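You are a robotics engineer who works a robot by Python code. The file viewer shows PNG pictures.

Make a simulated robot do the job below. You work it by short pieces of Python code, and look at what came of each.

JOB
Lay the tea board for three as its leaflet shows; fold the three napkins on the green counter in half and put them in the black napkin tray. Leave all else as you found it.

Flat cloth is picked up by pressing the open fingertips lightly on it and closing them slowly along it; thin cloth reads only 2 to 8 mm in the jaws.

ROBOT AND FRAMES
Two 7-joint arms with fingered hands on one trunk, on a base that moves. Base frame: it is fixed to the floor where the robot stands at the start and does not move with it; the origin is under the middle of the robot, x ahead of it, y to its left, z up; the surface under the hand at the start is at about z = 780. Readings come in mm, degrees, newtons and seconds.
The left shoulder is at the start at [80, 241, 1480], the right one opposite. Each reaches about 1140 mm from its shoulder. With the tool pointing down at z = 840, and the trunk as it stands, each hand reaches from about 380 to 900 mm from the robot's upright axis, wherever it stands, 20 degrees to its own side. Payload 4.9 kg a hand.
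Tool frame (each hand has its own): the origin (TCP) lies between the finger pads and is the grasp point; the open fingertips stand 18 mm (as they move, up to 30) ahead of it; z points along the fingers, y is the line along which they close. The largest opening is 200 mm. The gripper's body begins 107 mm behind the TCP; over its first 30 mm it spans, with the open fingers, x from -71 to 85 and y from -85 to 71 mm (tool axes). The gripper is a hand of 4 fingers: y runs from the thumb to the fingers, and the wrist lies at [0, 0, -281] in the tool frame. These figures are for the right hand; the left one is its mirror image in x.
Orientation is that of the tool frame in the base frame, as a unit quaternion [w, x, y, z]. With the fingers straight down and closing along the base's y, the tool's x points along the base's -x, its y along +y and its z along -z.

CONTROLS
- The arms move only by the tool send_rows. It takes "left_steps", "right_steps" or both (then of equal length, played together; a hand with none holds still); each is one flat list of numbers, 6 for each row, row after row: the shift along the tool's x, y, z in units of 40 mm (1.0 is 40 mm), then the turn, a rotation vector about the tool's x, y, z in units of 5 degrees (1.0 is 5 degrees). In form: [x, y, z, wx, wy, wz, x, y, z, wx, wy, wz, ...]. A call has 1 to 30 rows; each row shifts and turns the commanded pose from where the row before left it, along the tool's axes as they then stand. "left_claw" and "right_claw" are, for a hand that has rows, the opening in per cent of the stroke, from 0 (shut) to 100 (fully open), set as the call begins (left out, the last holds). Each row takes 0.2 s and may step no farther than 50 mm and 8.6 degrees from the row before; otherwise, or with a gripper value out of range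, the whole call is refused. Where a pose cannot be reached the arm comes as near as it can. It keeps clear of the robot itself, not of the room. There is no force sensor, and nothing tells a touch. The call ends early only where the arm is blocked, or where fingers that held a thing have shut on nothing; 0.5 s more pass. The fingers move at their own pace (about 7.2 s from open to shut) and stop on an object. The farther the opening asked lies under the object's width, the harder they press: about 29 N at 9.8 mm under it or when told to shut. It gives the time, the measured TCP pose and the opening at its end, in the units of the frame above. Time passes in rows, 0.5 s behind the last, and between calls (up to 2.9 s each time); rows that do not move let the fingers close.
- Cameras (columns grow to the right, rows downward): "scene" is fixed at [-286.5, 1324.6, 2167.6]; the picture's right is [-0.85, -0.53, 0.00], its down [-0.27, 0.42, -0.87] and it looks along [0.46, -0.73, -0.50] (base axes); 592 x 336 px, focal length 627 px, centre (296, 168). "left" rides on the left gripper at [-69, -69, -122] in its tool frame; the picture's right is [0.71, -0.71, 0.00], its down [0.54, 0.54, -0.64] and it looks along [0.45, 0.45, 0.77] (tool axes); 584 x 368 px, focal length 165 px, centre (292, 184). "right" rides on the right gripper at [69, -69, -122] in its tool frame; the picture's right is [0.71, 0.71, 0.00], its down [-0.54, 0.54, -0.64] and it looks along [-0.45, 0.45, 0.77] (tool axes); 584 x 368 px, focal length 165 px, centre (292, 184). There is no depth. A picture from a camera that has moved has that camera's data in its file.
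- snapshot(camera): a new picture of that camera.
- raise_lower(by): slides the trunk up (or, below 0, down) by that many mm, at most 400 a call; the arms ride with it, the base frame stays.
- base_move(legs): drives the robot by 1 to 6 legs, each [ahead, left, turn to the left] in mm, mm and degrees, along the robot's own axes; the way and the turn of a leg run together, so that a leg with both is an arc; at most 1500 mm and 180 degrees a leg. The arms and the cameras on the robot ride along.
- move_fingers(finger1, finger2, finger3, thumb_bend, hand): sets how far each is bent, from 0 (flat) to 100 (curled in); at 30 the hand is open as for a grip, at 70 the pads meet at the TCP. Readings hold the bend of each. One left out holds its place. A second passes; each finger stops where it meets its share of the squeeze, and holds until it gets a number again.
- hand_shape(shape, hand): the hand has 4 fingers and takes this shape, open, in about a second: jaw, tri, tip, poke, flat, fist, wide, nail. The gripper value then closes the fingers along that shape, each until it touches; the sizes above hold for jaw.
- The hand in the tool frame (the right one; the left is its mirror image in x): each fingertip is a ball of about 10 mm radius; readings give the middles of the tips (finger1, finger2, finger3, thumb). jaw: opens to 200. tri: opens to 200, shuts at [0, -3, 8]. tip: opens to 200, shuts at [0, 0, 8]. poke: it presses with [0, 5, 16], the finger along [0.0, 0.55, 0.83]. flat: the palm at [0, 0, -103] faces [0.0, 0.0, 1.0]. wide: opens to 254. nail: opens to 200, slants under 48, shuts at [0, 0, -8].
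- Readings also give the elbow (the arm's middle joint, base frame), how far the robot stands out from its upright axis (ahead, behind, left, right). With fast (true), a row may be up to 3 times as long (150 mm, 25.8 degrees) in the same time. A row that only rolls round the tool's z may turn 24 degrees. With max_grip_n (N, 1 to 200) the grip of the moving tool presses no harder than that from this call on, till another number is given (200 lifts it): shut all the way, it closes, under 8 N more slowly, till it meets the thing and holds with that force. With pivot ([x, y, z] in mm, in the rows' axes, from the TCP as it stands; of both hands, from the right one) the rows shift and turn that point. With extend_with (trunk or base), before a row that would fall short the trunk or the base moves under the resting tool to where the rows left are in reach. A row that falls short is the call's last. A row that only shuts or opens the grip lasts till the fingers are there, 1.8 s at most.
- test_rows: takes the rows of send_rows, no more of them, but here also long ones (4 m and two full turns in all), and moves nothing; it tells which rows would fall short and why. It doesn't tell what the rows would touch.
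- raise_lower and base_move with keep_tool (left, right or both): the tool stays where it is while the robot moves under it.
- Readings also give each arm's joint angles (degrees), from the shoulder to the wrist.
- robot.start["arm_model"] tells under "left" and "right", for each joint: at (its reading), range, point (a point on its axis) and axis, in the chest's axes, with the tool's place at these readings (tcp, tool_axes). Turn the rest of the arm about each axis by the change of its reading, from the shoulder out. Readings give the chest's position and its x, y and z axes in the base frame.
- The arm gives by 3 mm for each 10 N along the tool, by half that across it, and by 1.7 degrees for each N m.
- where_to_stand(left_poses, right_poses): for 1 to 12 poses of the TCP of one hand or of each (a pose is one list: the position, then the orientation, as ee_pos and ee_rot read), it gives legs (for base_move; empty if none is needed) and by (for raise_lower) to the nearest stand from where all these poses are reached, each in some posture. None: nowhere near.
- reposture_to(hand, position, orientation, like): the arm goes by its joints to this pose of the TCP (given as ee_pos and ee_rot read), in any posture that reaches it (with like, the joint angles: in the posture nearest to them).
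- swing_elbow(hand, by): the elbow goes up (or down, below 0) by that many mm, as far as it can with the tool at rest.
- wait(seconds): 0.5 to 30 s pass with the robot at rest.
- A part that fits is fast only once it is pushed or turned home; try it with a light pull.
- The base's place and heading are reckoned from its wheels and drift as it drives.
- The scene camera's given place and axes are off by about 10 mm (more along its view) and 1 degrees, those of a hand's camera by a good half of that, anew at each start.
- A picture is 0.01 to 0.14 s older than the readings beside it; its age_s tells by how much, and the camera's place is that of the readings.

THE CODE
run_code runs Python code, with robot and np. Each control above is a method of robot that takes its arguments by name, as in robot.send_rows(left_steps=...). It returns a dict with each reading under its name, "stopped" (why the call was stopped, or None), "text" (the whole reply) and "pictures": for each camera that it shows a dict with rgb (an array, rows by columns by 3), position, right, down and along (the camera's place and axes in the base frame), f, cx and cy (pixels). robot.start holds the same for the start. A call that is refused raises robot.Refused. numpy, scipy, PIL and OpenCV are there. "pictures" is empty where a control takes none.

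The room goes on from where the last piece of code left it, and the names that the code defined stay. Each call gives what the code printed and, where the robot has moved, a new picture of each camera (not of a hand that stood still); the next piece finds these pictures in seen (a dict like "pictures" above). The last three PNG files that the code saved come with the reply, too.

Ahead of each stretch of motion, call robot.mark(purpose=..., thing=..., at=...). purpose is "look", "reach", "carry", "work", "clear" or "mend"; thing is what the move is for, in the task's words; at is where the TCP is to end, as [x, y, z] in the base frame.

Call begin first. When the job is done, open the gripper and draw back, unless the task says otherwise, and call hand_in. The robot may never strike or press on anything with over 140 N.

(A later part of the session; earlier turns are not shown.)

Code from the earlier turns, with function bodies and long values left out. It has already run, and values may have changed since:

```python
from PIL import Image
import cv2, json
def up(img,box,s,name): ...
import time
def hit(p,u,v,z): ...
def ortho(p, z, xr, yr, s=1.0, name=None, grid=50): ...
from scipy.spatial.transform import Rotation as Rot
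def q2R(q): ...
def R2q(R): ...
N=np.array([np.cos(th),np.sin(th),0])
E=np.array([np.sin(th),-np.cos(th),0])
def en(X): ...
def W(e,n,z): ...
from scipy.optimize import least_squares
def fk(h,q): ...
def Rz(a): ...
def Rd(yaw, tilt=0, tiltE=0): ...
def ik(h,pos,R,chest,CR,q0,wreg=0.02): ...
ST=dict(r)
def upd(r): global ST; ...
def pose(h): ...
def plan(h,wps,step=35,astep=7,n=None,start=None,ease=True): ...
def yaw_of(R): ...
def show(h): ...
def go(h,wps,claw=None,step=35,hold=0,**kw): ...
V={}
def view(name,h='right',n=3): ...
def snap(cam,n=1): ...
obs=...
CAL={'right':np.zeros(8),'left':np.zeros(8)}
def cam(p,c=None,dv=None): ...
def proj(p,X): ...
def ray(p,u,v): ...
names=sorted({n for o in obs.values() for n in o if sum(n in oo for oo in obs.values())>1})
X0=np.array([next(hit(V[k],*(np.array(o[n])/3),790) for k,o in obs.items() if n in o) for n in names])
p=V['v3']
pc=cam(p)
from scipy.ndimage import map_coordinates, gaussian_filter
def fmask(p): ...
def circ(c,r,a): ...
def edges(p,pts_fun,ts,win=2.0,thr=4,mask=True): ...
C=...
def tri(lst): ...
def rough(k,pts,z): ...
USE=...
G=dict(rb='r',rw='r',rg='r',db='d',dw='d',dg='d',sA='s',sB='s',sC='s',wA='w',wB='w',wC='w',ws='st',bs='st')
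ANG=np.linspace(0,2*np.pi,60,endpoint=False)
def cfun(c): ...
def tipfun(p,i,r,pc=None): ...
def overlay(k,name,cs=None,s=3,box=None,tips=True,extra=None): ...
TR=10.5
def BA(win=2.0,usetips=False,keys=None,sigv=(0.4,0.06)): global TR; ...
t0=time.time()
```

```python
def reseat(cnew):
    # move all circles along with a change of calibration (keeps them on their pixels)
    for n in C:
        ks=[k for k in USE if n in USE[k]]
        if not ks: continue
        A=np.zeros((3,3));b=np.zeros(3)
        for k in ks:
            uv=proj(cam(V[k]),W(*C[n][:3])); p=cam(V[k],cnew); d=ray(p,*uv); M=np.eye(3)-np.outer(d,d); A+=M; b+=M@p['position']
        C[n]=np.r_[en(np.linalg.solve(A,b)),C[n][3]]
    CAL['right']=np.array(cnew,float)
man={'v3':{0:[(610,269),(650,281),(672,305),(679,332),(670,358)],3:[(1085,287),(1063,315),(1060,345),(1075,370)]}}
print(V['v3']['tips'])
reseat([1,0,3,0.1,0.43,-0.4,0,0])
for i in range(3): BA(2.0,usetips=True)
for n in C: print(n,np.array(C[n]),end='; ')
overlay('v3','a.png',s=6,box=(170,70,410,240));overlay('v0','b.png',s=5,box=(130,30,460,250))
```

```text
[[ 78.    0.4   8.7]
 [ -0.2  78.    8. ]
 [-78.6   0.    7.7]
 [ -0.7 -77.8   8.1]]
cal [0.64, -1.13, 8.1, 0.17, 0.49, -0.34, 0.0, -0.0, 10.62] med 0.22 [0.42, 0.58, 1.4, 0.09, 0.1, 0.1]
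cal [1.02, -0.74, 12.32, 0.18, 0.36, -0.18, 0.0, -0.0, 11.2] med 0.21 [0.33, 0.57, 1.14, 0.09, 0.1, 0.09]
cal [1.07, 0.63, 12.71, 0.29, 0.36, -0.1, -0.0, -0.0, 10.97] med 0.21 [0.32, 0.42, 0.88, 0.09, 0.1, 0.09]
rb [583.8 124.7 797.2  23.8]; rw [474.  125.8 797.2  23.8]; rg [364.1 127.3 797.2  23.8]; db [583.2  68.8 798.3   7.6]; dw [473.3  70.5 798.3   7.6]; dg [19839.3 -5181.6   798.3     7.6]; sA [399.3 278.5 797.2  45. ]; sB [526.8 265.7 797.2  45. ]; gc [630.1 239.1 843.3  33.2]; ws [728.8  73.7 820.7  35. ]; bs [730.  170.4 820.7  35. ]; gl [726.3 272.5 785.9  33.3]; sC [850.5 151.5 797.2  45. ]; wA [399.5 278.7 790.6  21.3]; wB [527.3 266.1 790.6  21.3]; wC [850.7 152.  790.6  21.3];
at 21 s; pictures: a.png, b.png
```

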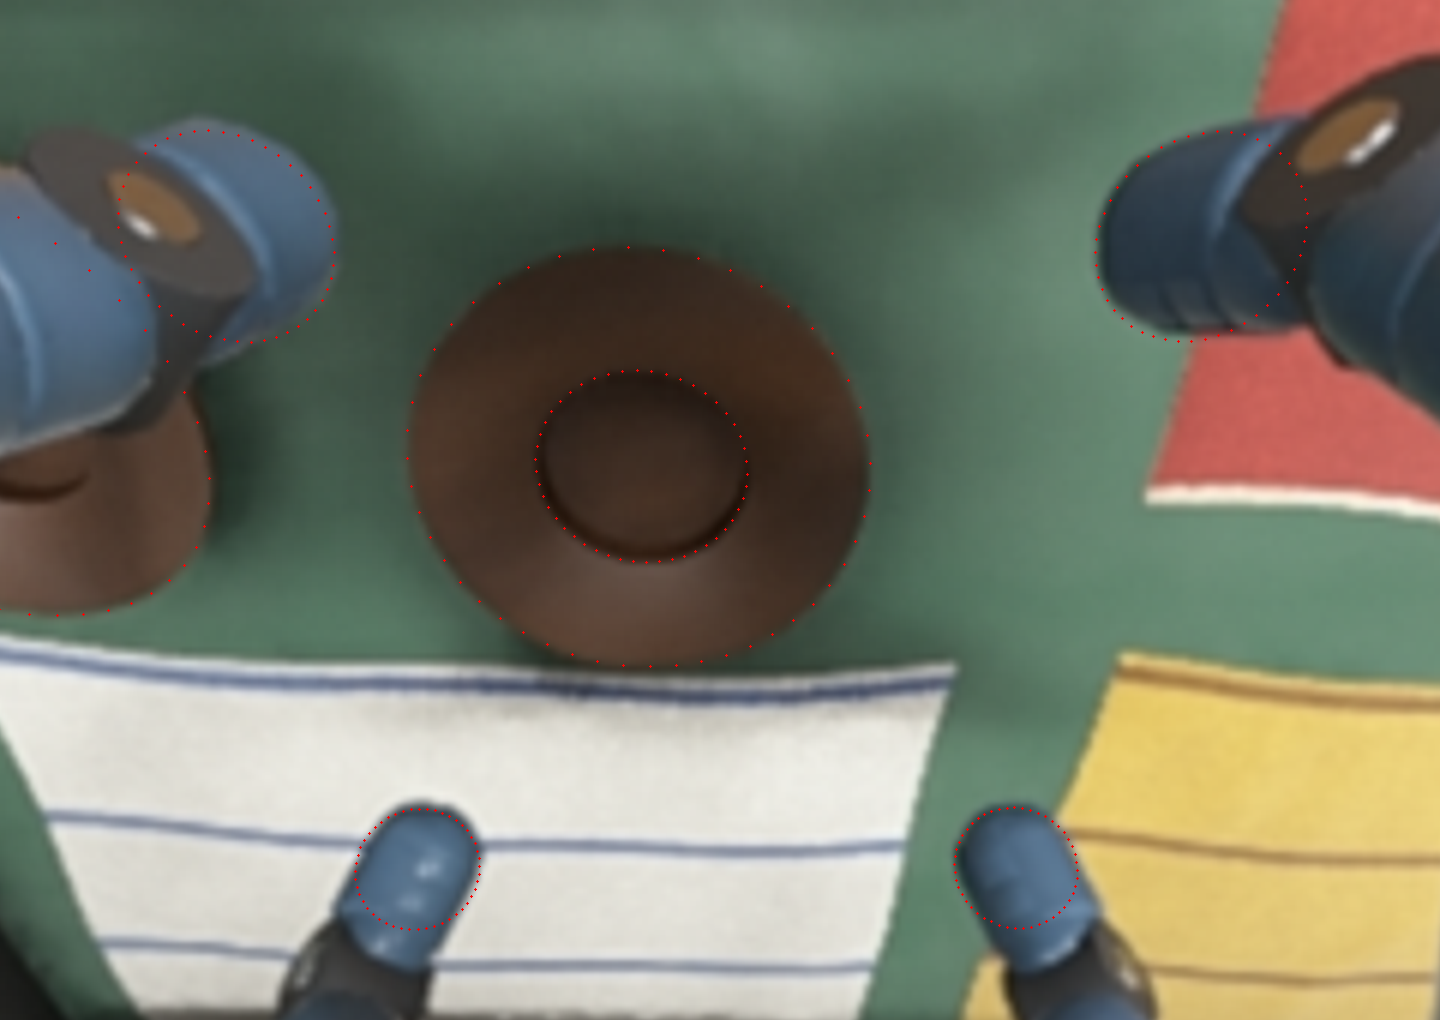

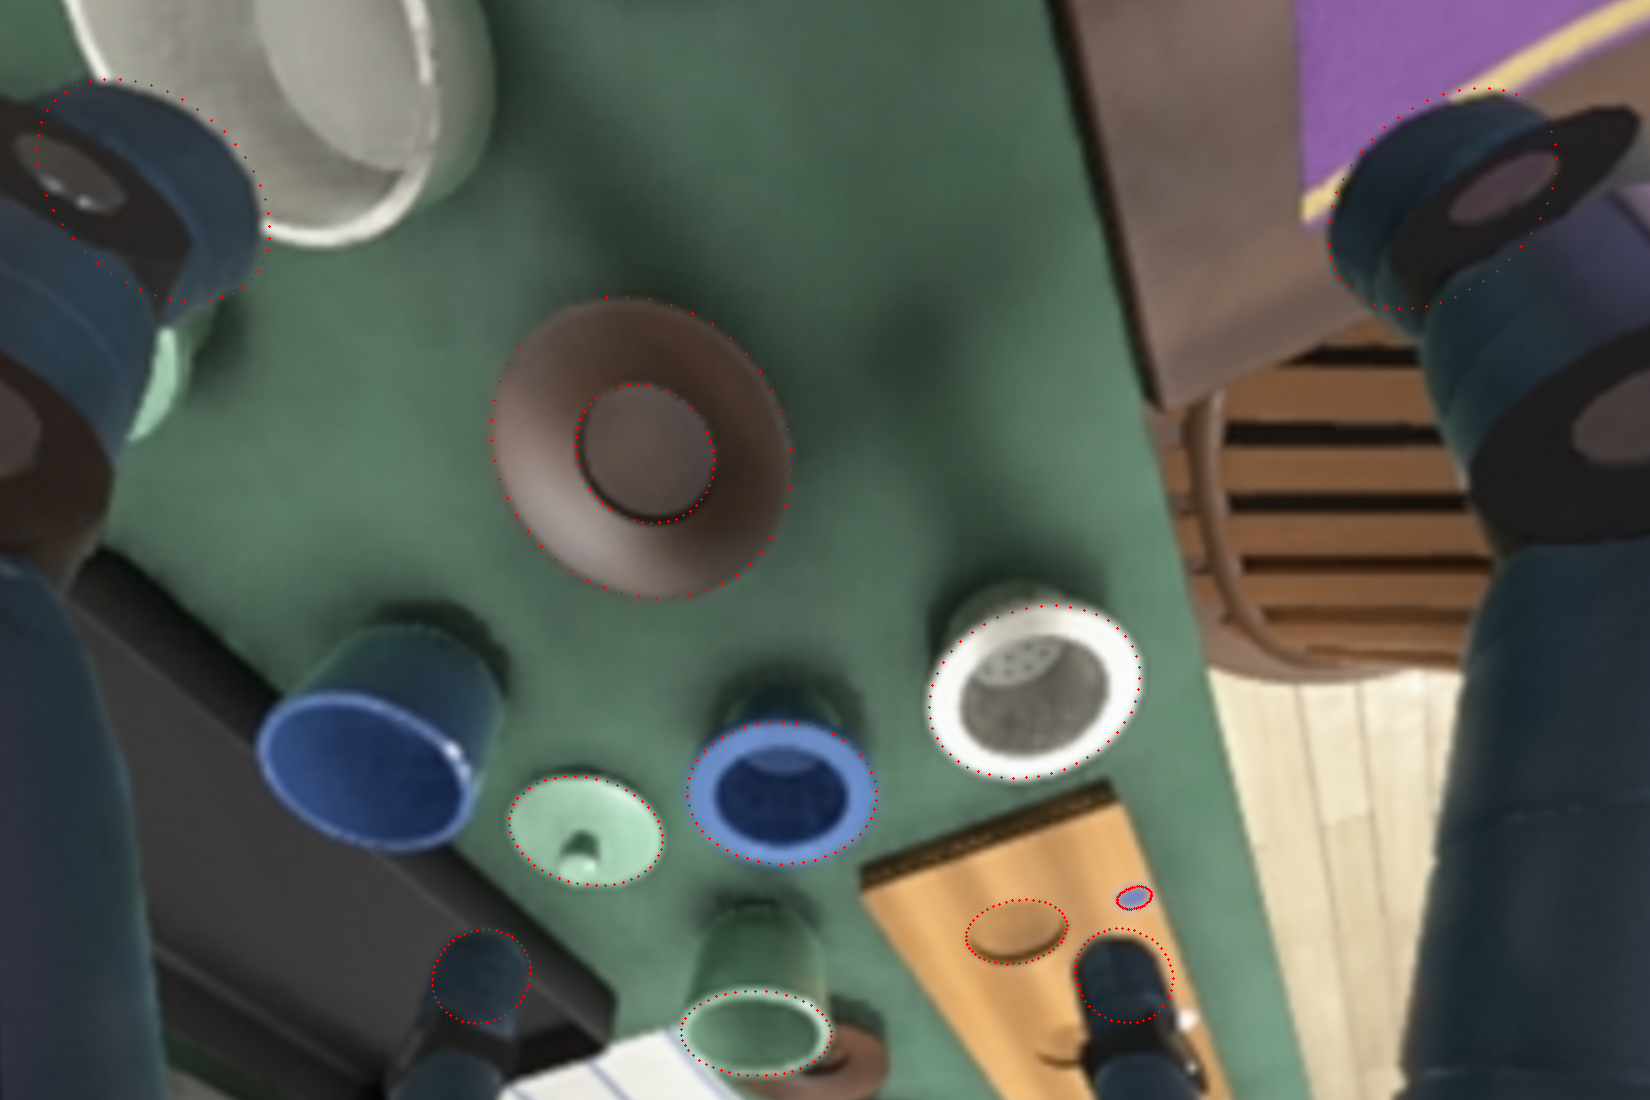

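```python
C['dg']=np.array([363.5,72,798.3,7.6])
def rel(t0,R0):
    # circle fit helper: nothing moves
    pass
def fitc(k,c0,free=(0,1),win=2.5,iters=3,thr=4,ang=ANG,mask=True):
    p=V[k]; c=np.array(c0,float); free=list(free); pc=cam(p,dv=p.get('dv'))
    for it in range(iters):
        e=edges(p,cfun(c),ang,win if it==0 else min(win,1.5),thr,mask)
        if len(e)<6: return c,0,9
        def f(x):
            cc=c.copy(); cc[free]=x
            return ((proj(pc,cfun(cc)(e[:,0]))-e[:,1:3])*e[:,3:5]).sum(1)
        s=least_squares(f,c[free],loss='soft_l1',f_scale=0.3); c[free]=s.x
    return c,len(e),round(float(np.median(np.abs(s.fun))),2)
c=C['sA']
robot.mark(purpose='reach',thing='first saucer',at=W(c[0],c[1],804).tolist())
r=go('right',[(W(c[0],c[1],830),Rd(-45),20),(W(c[0],c[1],804),None,12)],claw=56)
view('g1'); print(ST['right_fingertips'],fitc('g1',c),fitc('g1',c,free=(0,1,2)),fitc('g1',C['wA']))
overlay('g1','a.png',cs=['sA','wA'],s=5,box=(150,60,430,260))
```

```text
right t 22.8 enz [398.2 279.  803.5] yaw -45.0 zaxis [-0.002, 0.0, -1.0] open 111.2 q [21.1, 47.9, -93.4, 80.4, 48.5, -80.7, 19.3] stopped None
[[66.1, 0.2, 8.6], [-0.4, 64.3, 7.2], [-64.5, -0.2, 7.8], [0.2, -65.8, 8.0]] (array([399.4, 278.5, 797.2,  45. ]), 56, 0.48) (array([399.3, 278. , 798.5,  45. ]), 56, 0.41) (array([399.5, 279.9, 790.6,  21.3]), 60, 0.22)
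at 23 s; pictures: scene, right, a.png
```

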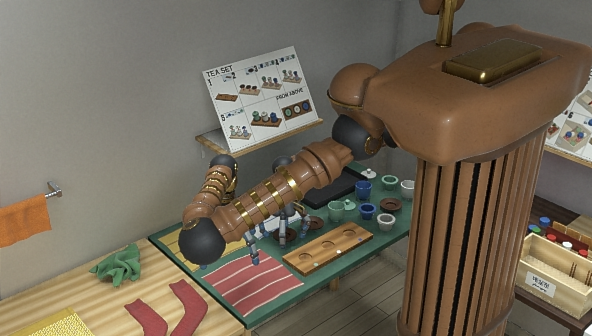

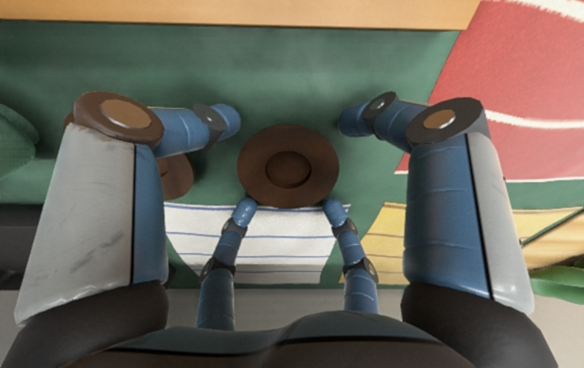

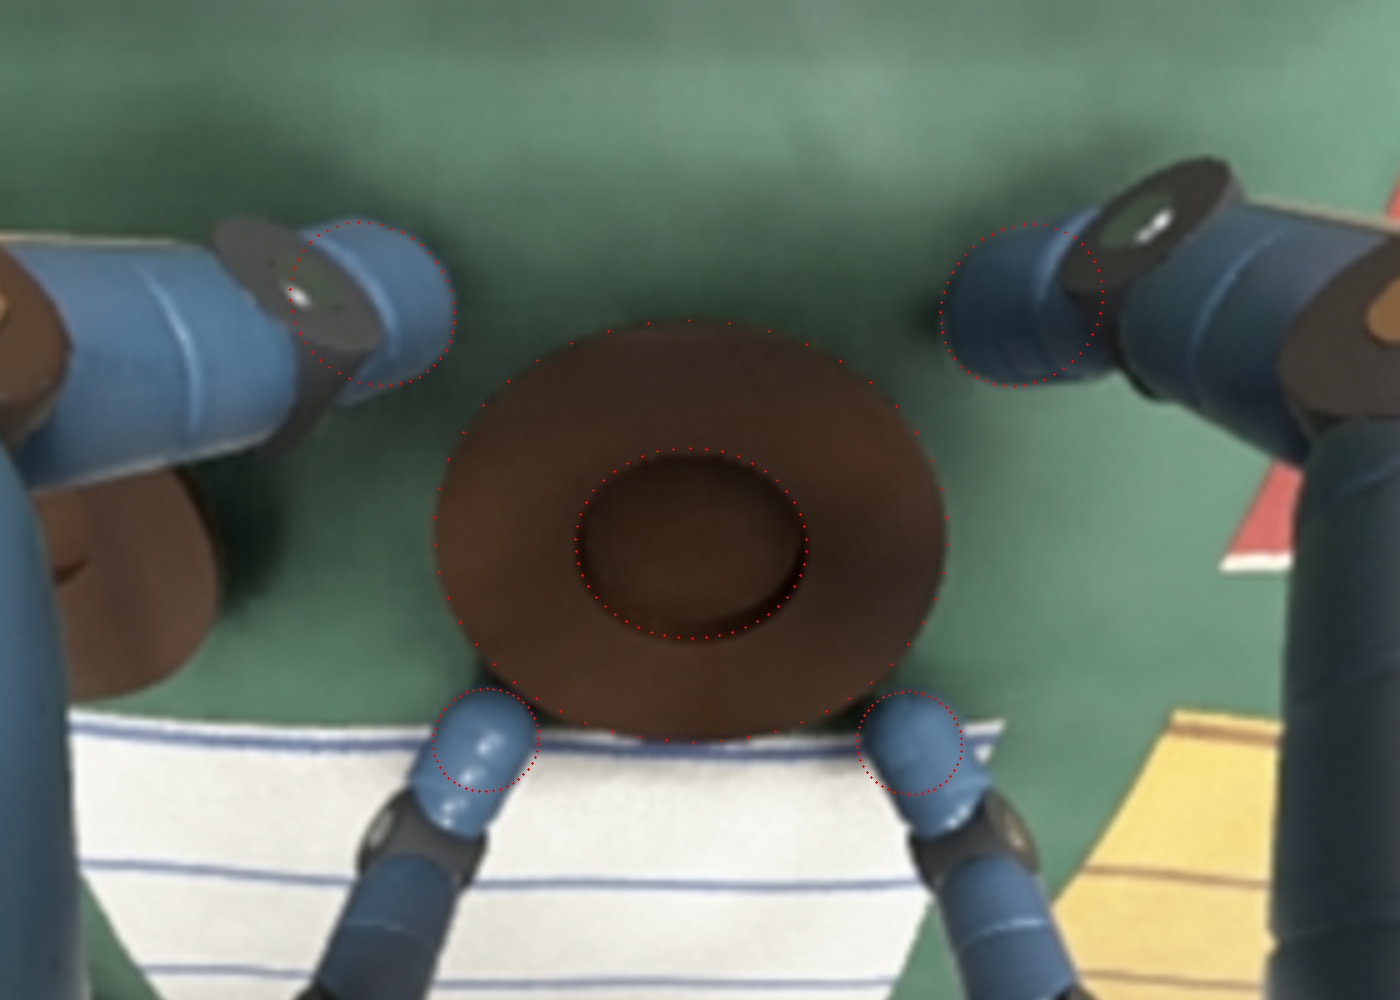

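```python
r=go('right',[],claw=0,hold=1,max_grip_n=10); print(ST['right_fingertips'],ST['right_bend'])
view('g1b'); print(fitc('g1b',C['sA'],free=(0,1,2)),fitc('g1b',C['wA']))
overlay('g1b','a.png',cs=['sA','wA'],s=5,box=(150,60,430,260))
print(r['text'])
```

```text
right t 24.7 enz [398.7 278.6 803.9] yaw -45.1 zaxis [-0.002, 0.0, -1.0] open 72.5 q [21.2, 47.9, -93.5, 80.5, 48.4, -80.8, 19.4] stopped None
[[38.4, -0.3, 4.1], [0.1, 37.4, 4.3], [-37.3, -0.8, 4.3], [0.4, -39.7, 5.4]] [60.0, 60.0, 60.0, 56.0]
(array([399.3, 278.5, 797.2,  45. ]), 0, 9) (array([397.7, 277.4, 790.6,  21.3]), 14, 0.34)
t: 24.7
left_ee_pos: [733.0, 87.0, 989.2]
left_ee_rot: [0.0, 0.999, -0.054, 0.001]
left_opening: 200.1
left_shape: jaw
left_bend: [30.0, 30.0, 30.0, 30.0]
left_fingertips: [[-109.5, -0.1, 7.9], [0.0, 109.7, 8.1], [109.9, 0.5, 7.7], [0.1, -110.0, 7.7]]
left_joint angles: [82.7, 70.1, -109.7, 126.2, 62.1, -86.7, -32.1]
left_elbow: [514.0, 440.0, 1315.0]
right_ee_pos: [763.1, -277.7, 803.9]
right_ee_rot: [0.0, 0.513, 0.859, 0.001]
right_opening: 72.5
right_shape: jaw
right_bend: [60.0, 60.0, 60.0, 56.0]
right_fingertips: [[38.4, -0.3, 4.1], [0.1, 37.4, 4.3], [-37.3, -0.8, 4.3], [0.4, -39.7, 5.4]]
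right_joint angles: [21.2, 47.9, -93.5, 80.5, 48.4, -80.8, 19.4]
right_elbow: [463.0, -557.0, 1178.0]
right joints allow a turn about the tool's z of: [180.0, -200.0]
trunk travel left (down, up): [-498.0, 342.0]
robot x, y, heading: [170.0, -133.6, -16.2]
stands out: [680.0, 300.0, 740.0, 400.0]
chest position: [173.8, -133.5, 1479.6]
chest axes: [[0.9597, -0.2811, -0.0038], [0.2811, 0.9597, -0.0018], [0.0042, 0.0006, 1.0]]
at 25 s; pictures: scene, right, a.png
```

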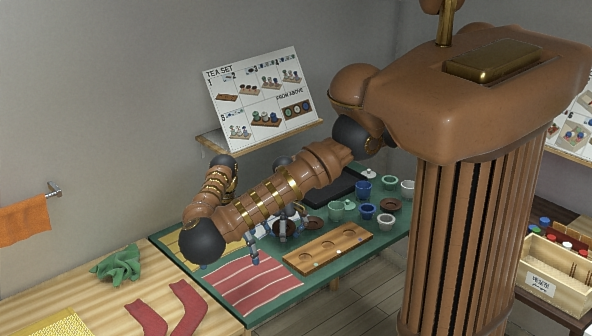

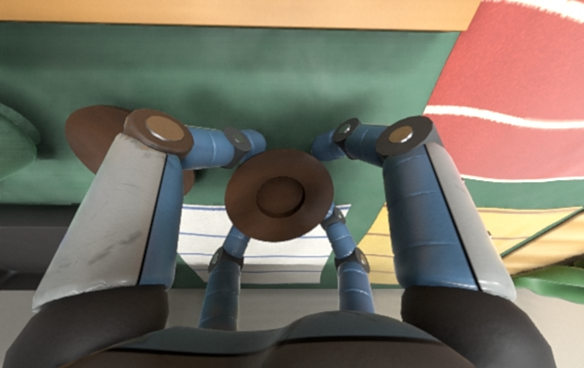

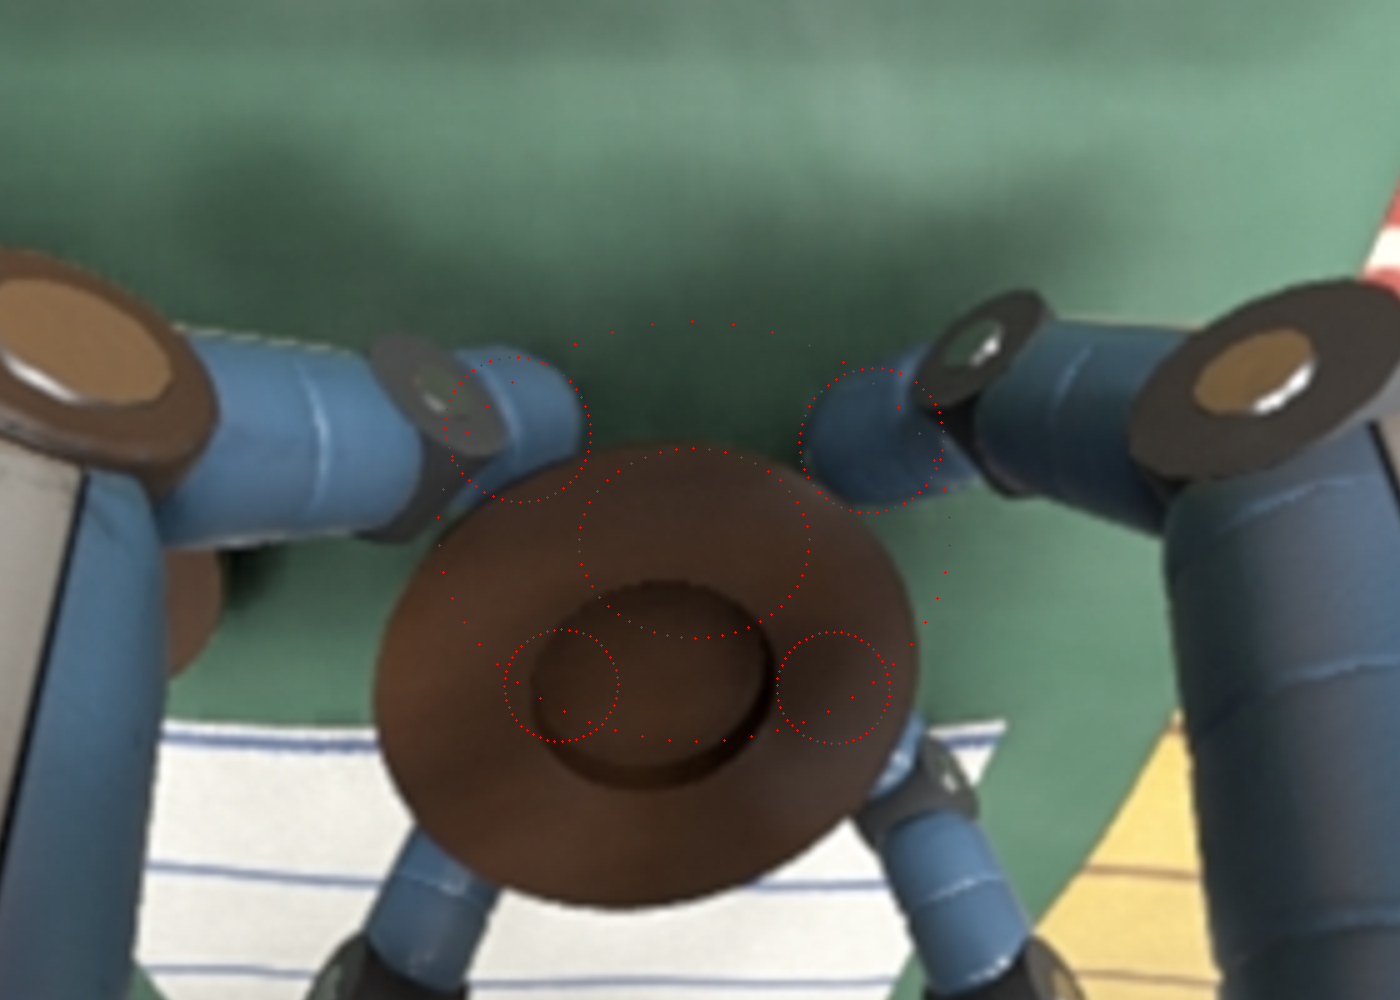

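```python
view('g1c'); show('right'); print(ST['right_fingertips'],ST['right_bend'])
up(V['g1c']['rgb'],(150,60,430,280),5,'a.png')
sc=snap('scene',4); up(sc['rgb'],(250,190,340,270),10,'b.png')
l1=snap('left',3); up(l1['rgb'],(150,150,300,290),7,'c.png')
```

```text
right t 24.7 enz [398.7 278.6 803.9] yaw -45.1 zaxis [-0.002, 0.0, -1.0] open 72.5 q [21.2, 47.9, -93.5, 80.5, 48.4, -80.8, 19.4] stopped None
[[38.4, -0.3, 4.1], [0.1, 37.4, 4.3], [-37.3, -0.8, 4.3], [0.4, -39.7, 5.4]] [60.0, 60.0, 60.0, 56.0]
at 25 s; pictures: a.png, b.png, c.png
```

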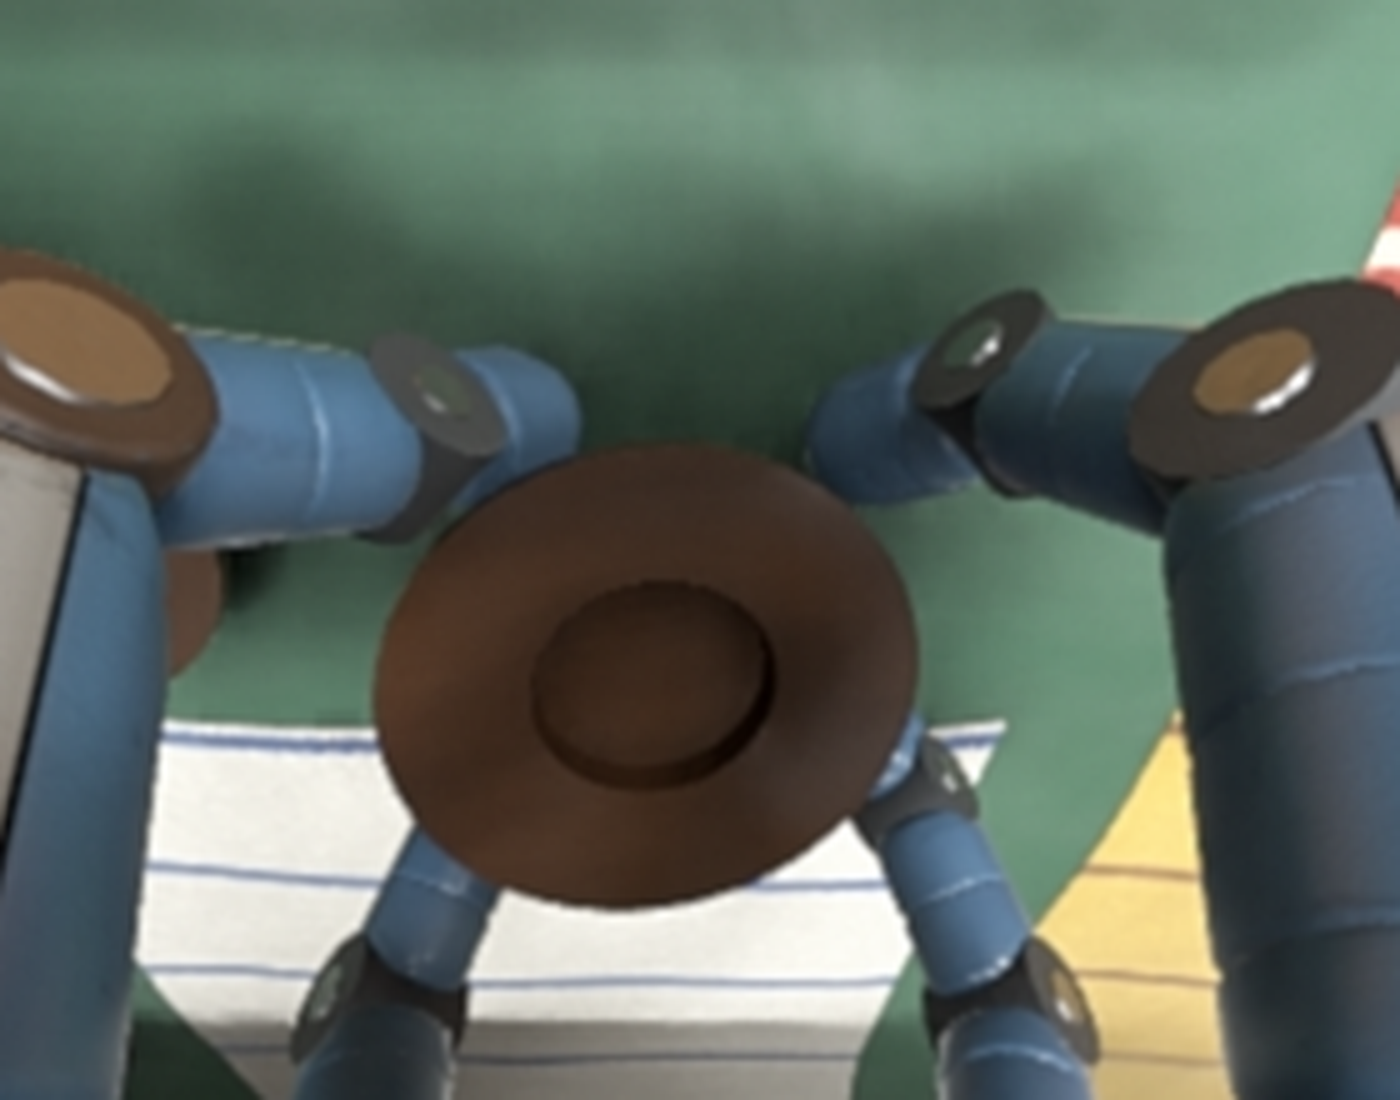

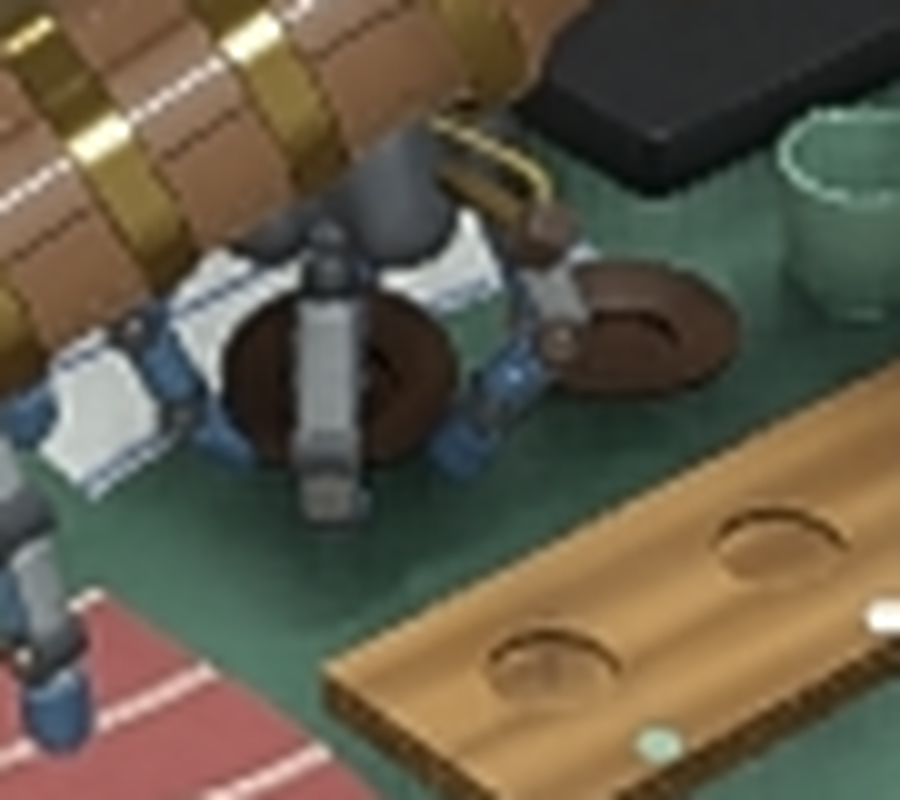

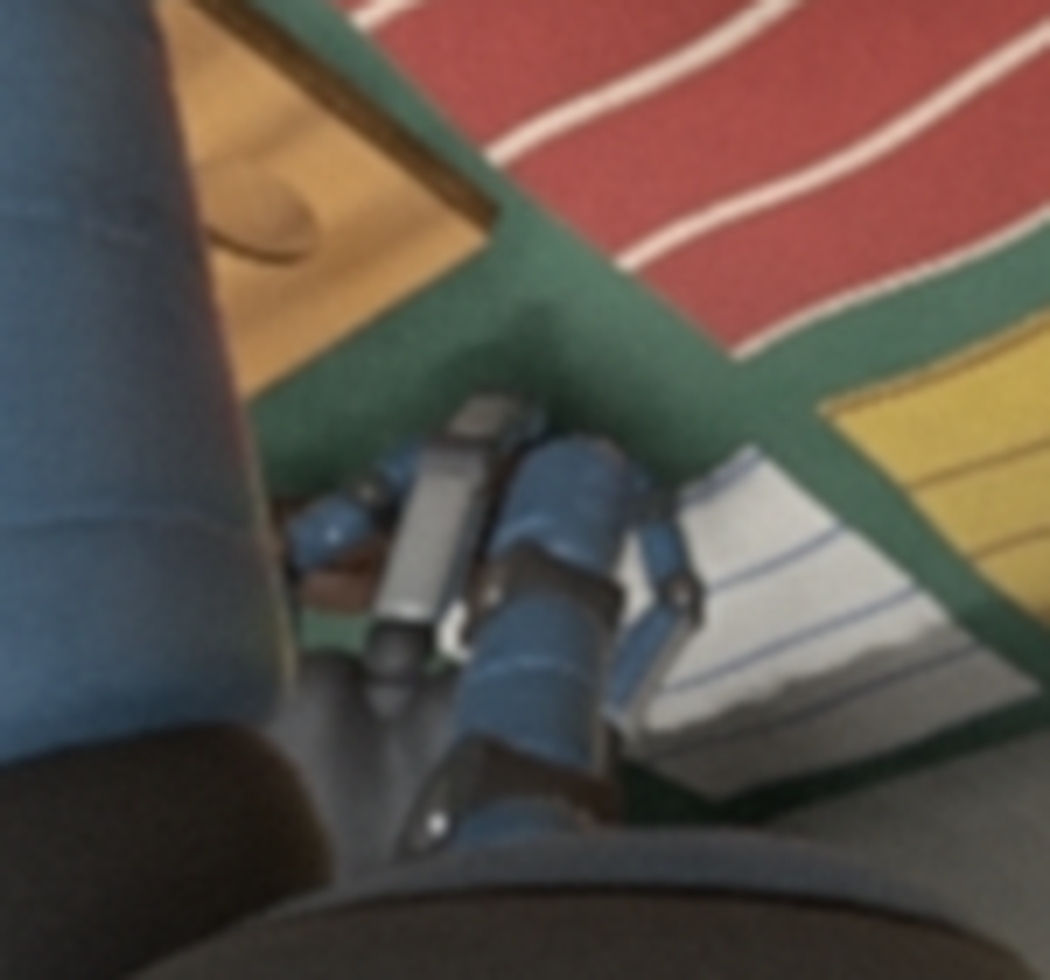

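```python
robot.mark(purpose='mend',thing='first saucer',at=ST['right_ee_pos'])
r=go('right',[],claw=56,hold=3); print(ST['right_fingertips'],ST['right_bend'])
view('g1d'); print(fitc('g1d',C['sA'],win=5),fitc('g1d',C['wA'],win=5))
overlay('g1d','a.png',cs=['sA','wA'],s=5,box=(150,60,430,260))
```

```text
right t 26.0 enz [398.7 278.6 804. ] yaw -45.1 zaxis [-0.002, 0.0, -1.0] open 111.2 q [21.2, 47.9, -93.5, 80.5, 48.4, -80.8, 19.4] stopped None
[[66.2, 0.1, 7.8], [-0.6, 64.6, 7.4], [-65.0, 0.0, 8.2], [0.0, -65.2, 8.8]] [48.0, 48.0, 48.0, 48.0]
(array([398.2, 282.7, 797.2,  45. ]), 8, 0.42) (array([398. , 285.6, 790.6,  21.3]), 22, 0.26)
at 26 s; pictures: scene, right, a.png
```

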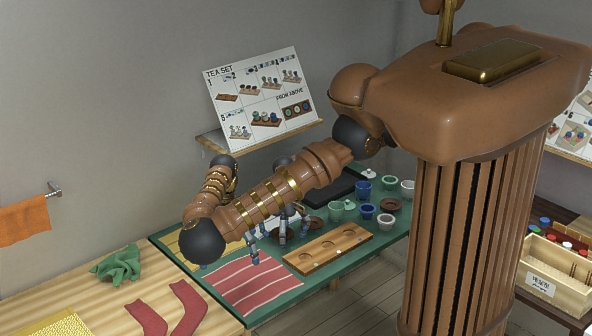

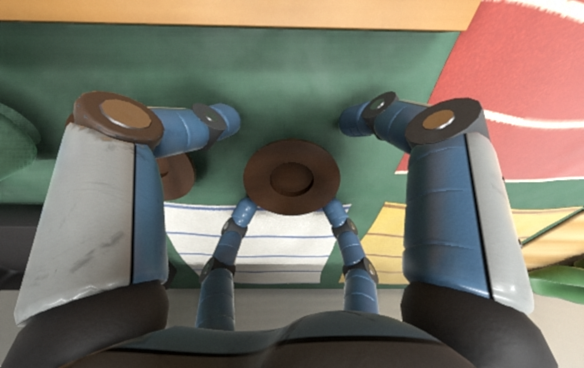

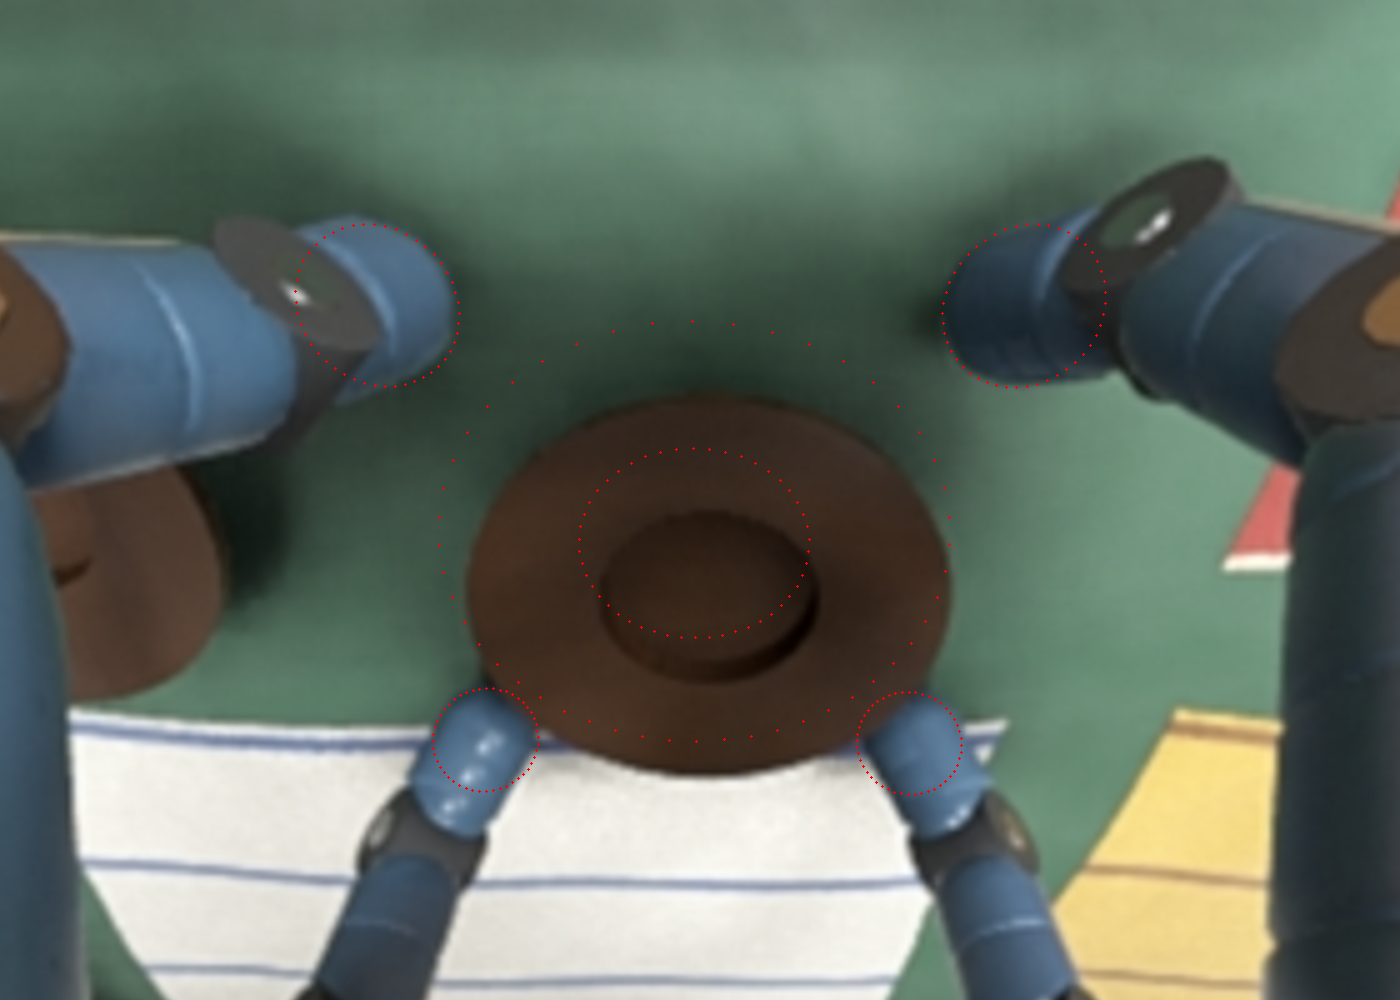

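```python
def roughv(k,pts,z,s=1,off=(0,0)):
    p=cam(V[k],dv=V[k].get('dv')); Q=np.array([en(hit(p,u/s+off[0],v/s+off[1],z))[:2] for u,v in pts])
    x=np.linalg.lstsq(np.c_[2*Q,np.ones(len(Q))],(Q**2).sum(1),rcond=None)[0]
    return np.array([x[0],x[1],z,np.sqrt(x[2]+x[0]**2+x[1]**2)])
C['sA2']=roughv('g1d',[(467,590),(710,393),(952,590),(710,776)],798,5,(150,60)); print(C['sA2'])
C['wA2']=np.r_[C['sA2'][:2],C['wA'][2:]]
G.update(sA2='s',wA2='w'); USE['g1']=['sA','wA']; USE['g1d']=['sA2','wA2']
for i in range(2): BA(2.0,usetips=True)
for n in C: print(n,np.array(C[n]),end='; ')
overlay('g1d','a.png',s=5,box=(150,60,430,260))
```

```text
[396.6 289.2 798.   44.8]
cal [1.21, 0.77, 12.56, 0.36, 0.35, -0.1, -0.0, -0.0, 10.8] med 0.21 [0.31, 0.38, 0.69, 0.1, 0.1, 0.08]
cal [1.25, 0.7, 12.7, 0.35, 0.33, -0.11, -0.0, -0.0, 10.84] med 0.21 [0.31, 0.38, 0.7, 0.1, 0.1, 0.08]
rb [583.7 124.6 797.6  23.8]; rw [473.9 125.7 797.6  23.8]; rg [364.1 127.3 797.6  23.8]; db [583.1  68.7 798.8   7.6]; dw [473.2  70.4 798.8   7.6]; dg [363.4  72.3 798.8   7.6]; sA [399.3 278.2 797.7  45. ]; sB [526.8 265.6 797.7  45. ]; gc [630.  239.  843.7  33.2]; ws [728.6  73.7 821.1  35. ]; bs [729.8 170.3 821.1  35. ]; gl [726.2 272.4 786.4  33.3]; sC [850.3 151.4 797.7  45. ]; wA [399.5 278.6 791.1  21.3]; wB [527.3 265.8 791.1  21.3]; wC [850.5 151.8 791.1  21.3]; sA2 [396.8 289.8 797.7  45. ]; wA2 [396.7 290.5 791.1  21.3];
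at 26 s; pictures: a.png
```

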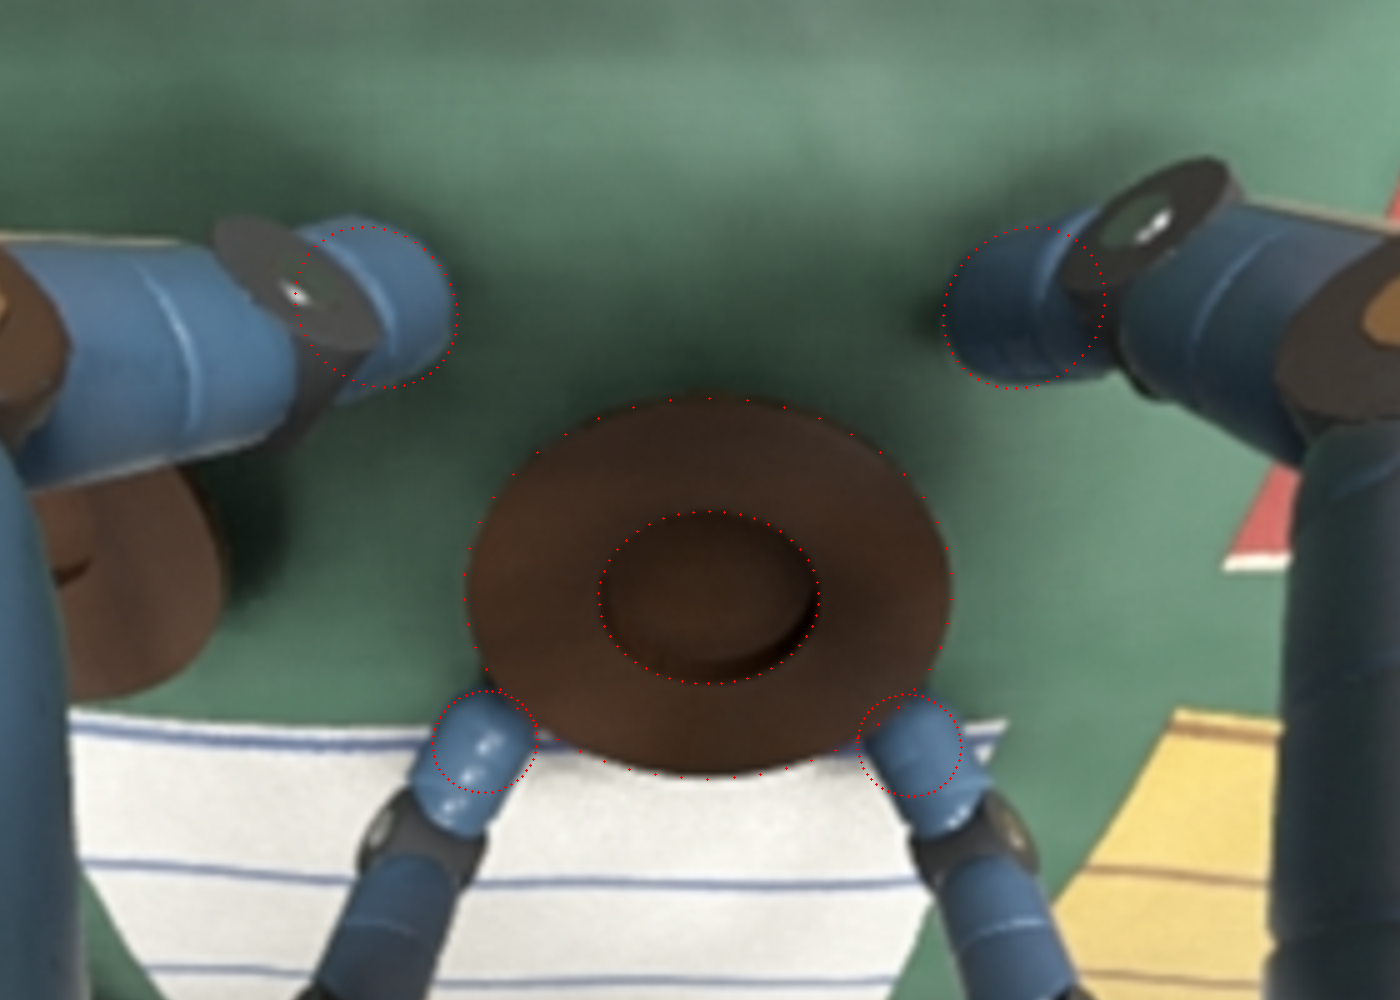

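```python
def fit3(k,c0,win=3,iters=4,thr=4,mask=True):
    # tilted circle of known radius: centre and lean
    p=V[k]; pc=cam(p,dv=p.get('dv')); x=np.r_[c0[:3],0,0]; r=c0[3]
    def fun(x):
        Rr=Rot.from_rotvec(np.radians(x[3])*E+np.radians(x[4])*N).as_matrix()
        return lambda a: W(*x[:3])[None]+r*(np.cos(a)[:,None]*(Rr@E)+np.sin(a)[:,None]*(Rr@N))
    for it in range(iters):
        e=edges(p,fun(x),ANG,win if it<2 else 1.5,thr,mask)
        if len(e)<8: return x,0,9
        s=least_squares(lambda x:np.r_[((proj(pc,fun(x)(e[:,0]))-e[:,1:3])*e[:,3:5]).sum(1),x[3:]*0.03],x,loss='soft_l1',f_scale=0.3); x=s.x
    return x,len(e),round(float(np.median(np.abs(s.fun))),2)
c=C['sA2']
robot.mark(purpose='reach',thing='first saucer',at=W(c[0],c[1],806).tolist())
r=go('right',[(W(c[0],c[1],806),Rd(-45),8)])
r=go('right',[],claw=43.5,hold=2,max_grip_n=7); print(ST['right_fingertips'],ST['right_bend'])
view('g1e'); print(fit3('g1e',c),fitc('g1e',C['wA2']))
overlay('g1e','a.png',cs=['sA2','wA2'],s=5,box=(150,60,430,260))
```

```text
right t 26.9 enz [396.3 289.9 806. ] yaw -45.1 zaxis [-0.002, 0.0, -1.0] open 111.2 q [19.9, 48.4, -92.2, 78.6, 49.1, -80.5, 18.4] stopped None
right t 28.8 enz [396.4 289.6 805.7] yaw -45.1 zaxis [-0.002, 0.0, -1.0] open 88.9 q [19.9, 48.4, -92.3, 78.6, 49.1, -80.5, 18.4] stopped None
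[[53.3, -0.1, 8.3], [0.6, 52.8, 7.8], [-52.8, -0.1, 8.0], [-0.3, -54.4, 7.6]] [53.0, 53.0, 53.0, 52.0]
(array([396.8, 290.2, 797.5,   1.3,   0.7]), 49, 0.27) (array([396.7, 291. , 791.1,  21.3]), 60, 0.16)
at 29 s; pictures: scene, right, a.png
```

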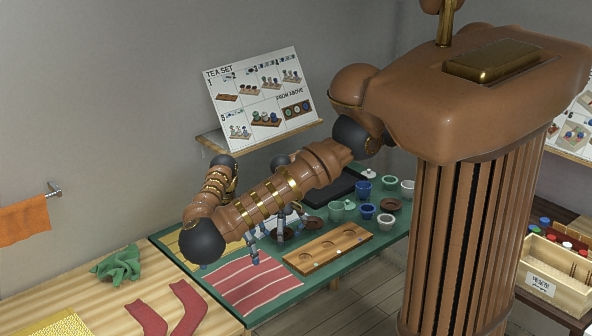

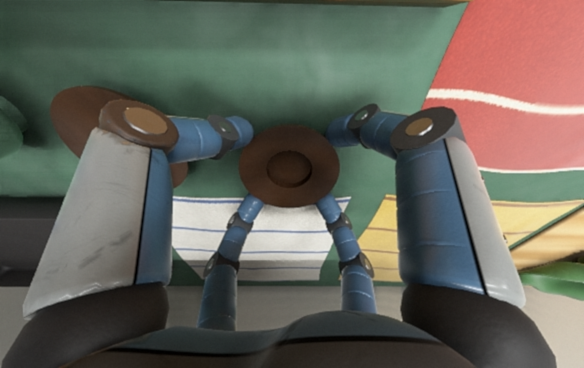

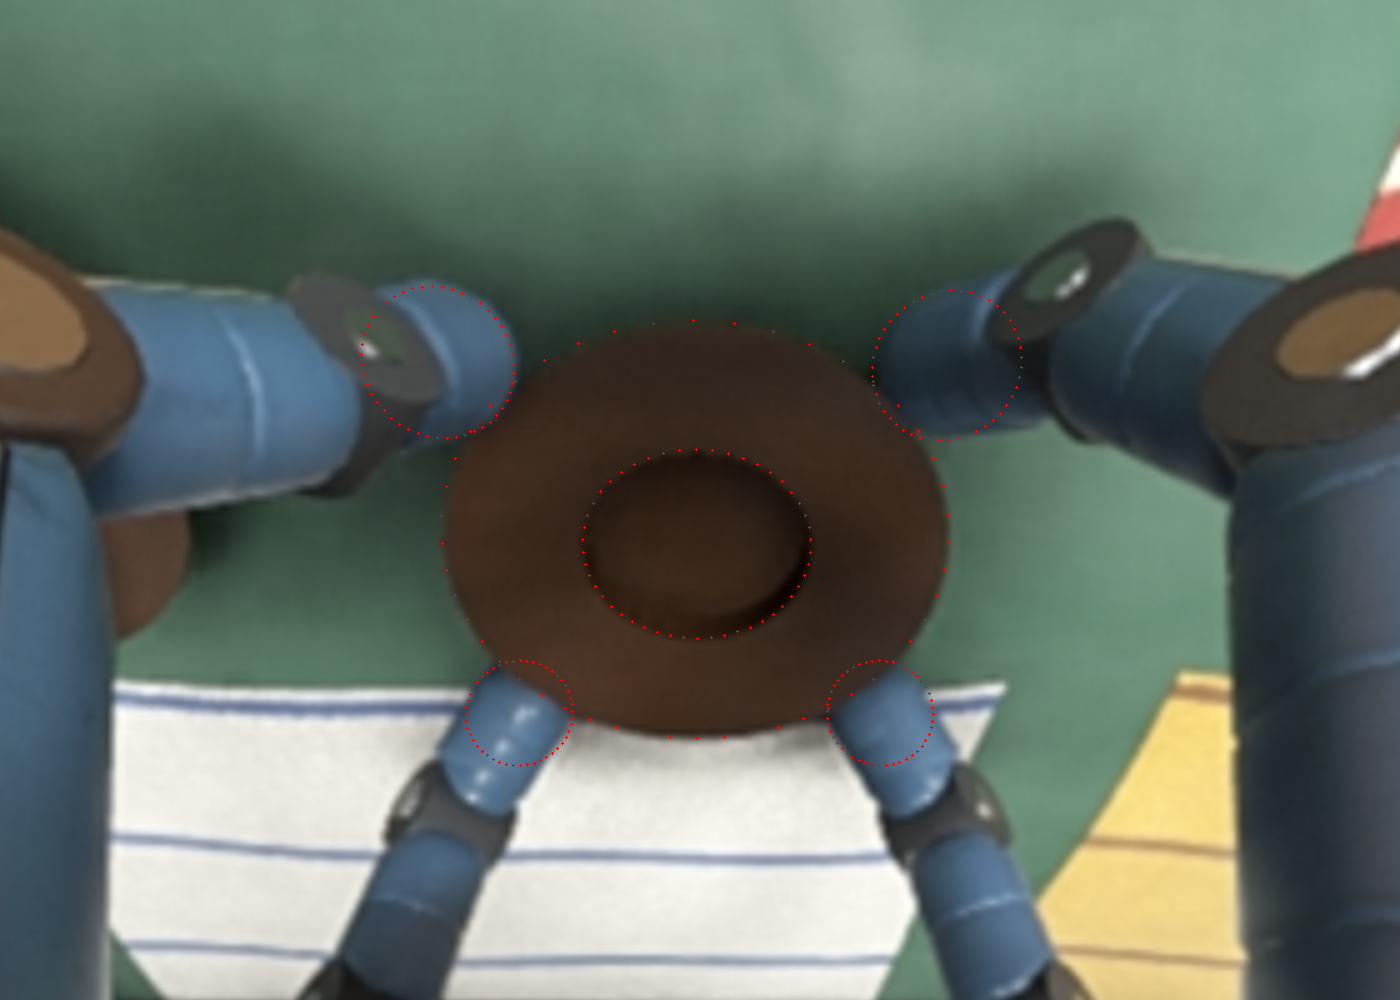

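```python
def inhand(k,c):
    # circle c (e,n,z,r) seen in view k -> offset from TCP in the tool frame
    return V[k]['R'].T@(W(*c[:3])-V[k]['t'])
def pred(k,off,r): return np.r_[en(V[k]['t']+V[k]['R']@off),r]
offS=inhand('g1e',[396.8,290.2,797.7]); offW=inhand('g1e',[396.7,291,791.1])
robot.mark(purpose='carry',thing='first saucer',at=W(364,127,818).tolist())
r=go('right',[(W(396,288,835),None,10),(W(380,200,846),Rd(-45),25)])
view('c1'); print(ST['right_fingertips'])
x=fit3('c1',pred('c1',offS,45)); print(x,inhand('c1',x[0]),offS)
print(fitc('c1',C['rg']),fitc('c1',C['rw']))
overlay('c1','a.png',cs=['rg','rw',pred('c1',offS,45),pred('c1',offW,21.3)],s=3)
```

```text
right t 30.6 enz [380.6 199.4 847. ] yaw -45.2 zaxis [-0.003, 0.005, -1.0] open 88.5 q [25.7, 46.3, -97.7, 96.2, 45.4, -88.4, 29.4] stopped None
[[53.5, 0.3, 7.9], [-0.4, 53.3, 7.1], [-52.8, -0.1, 8.0], [-0.3, -54.4, 7.6]]
(array([380.8, 200.2, 838.6,   1.9,   0.4]), 50, 0.16) [-0.7  0.4  8.4] [-0.7  0.1  8. ]
(array([364.2, 127.5, 797.6,  23.8]), 59, 0.15) (array([473.7, 126.2, 797.6,  23.8]), 47, 0.19)
at 31 s; pictures: scene, right, a.png
```

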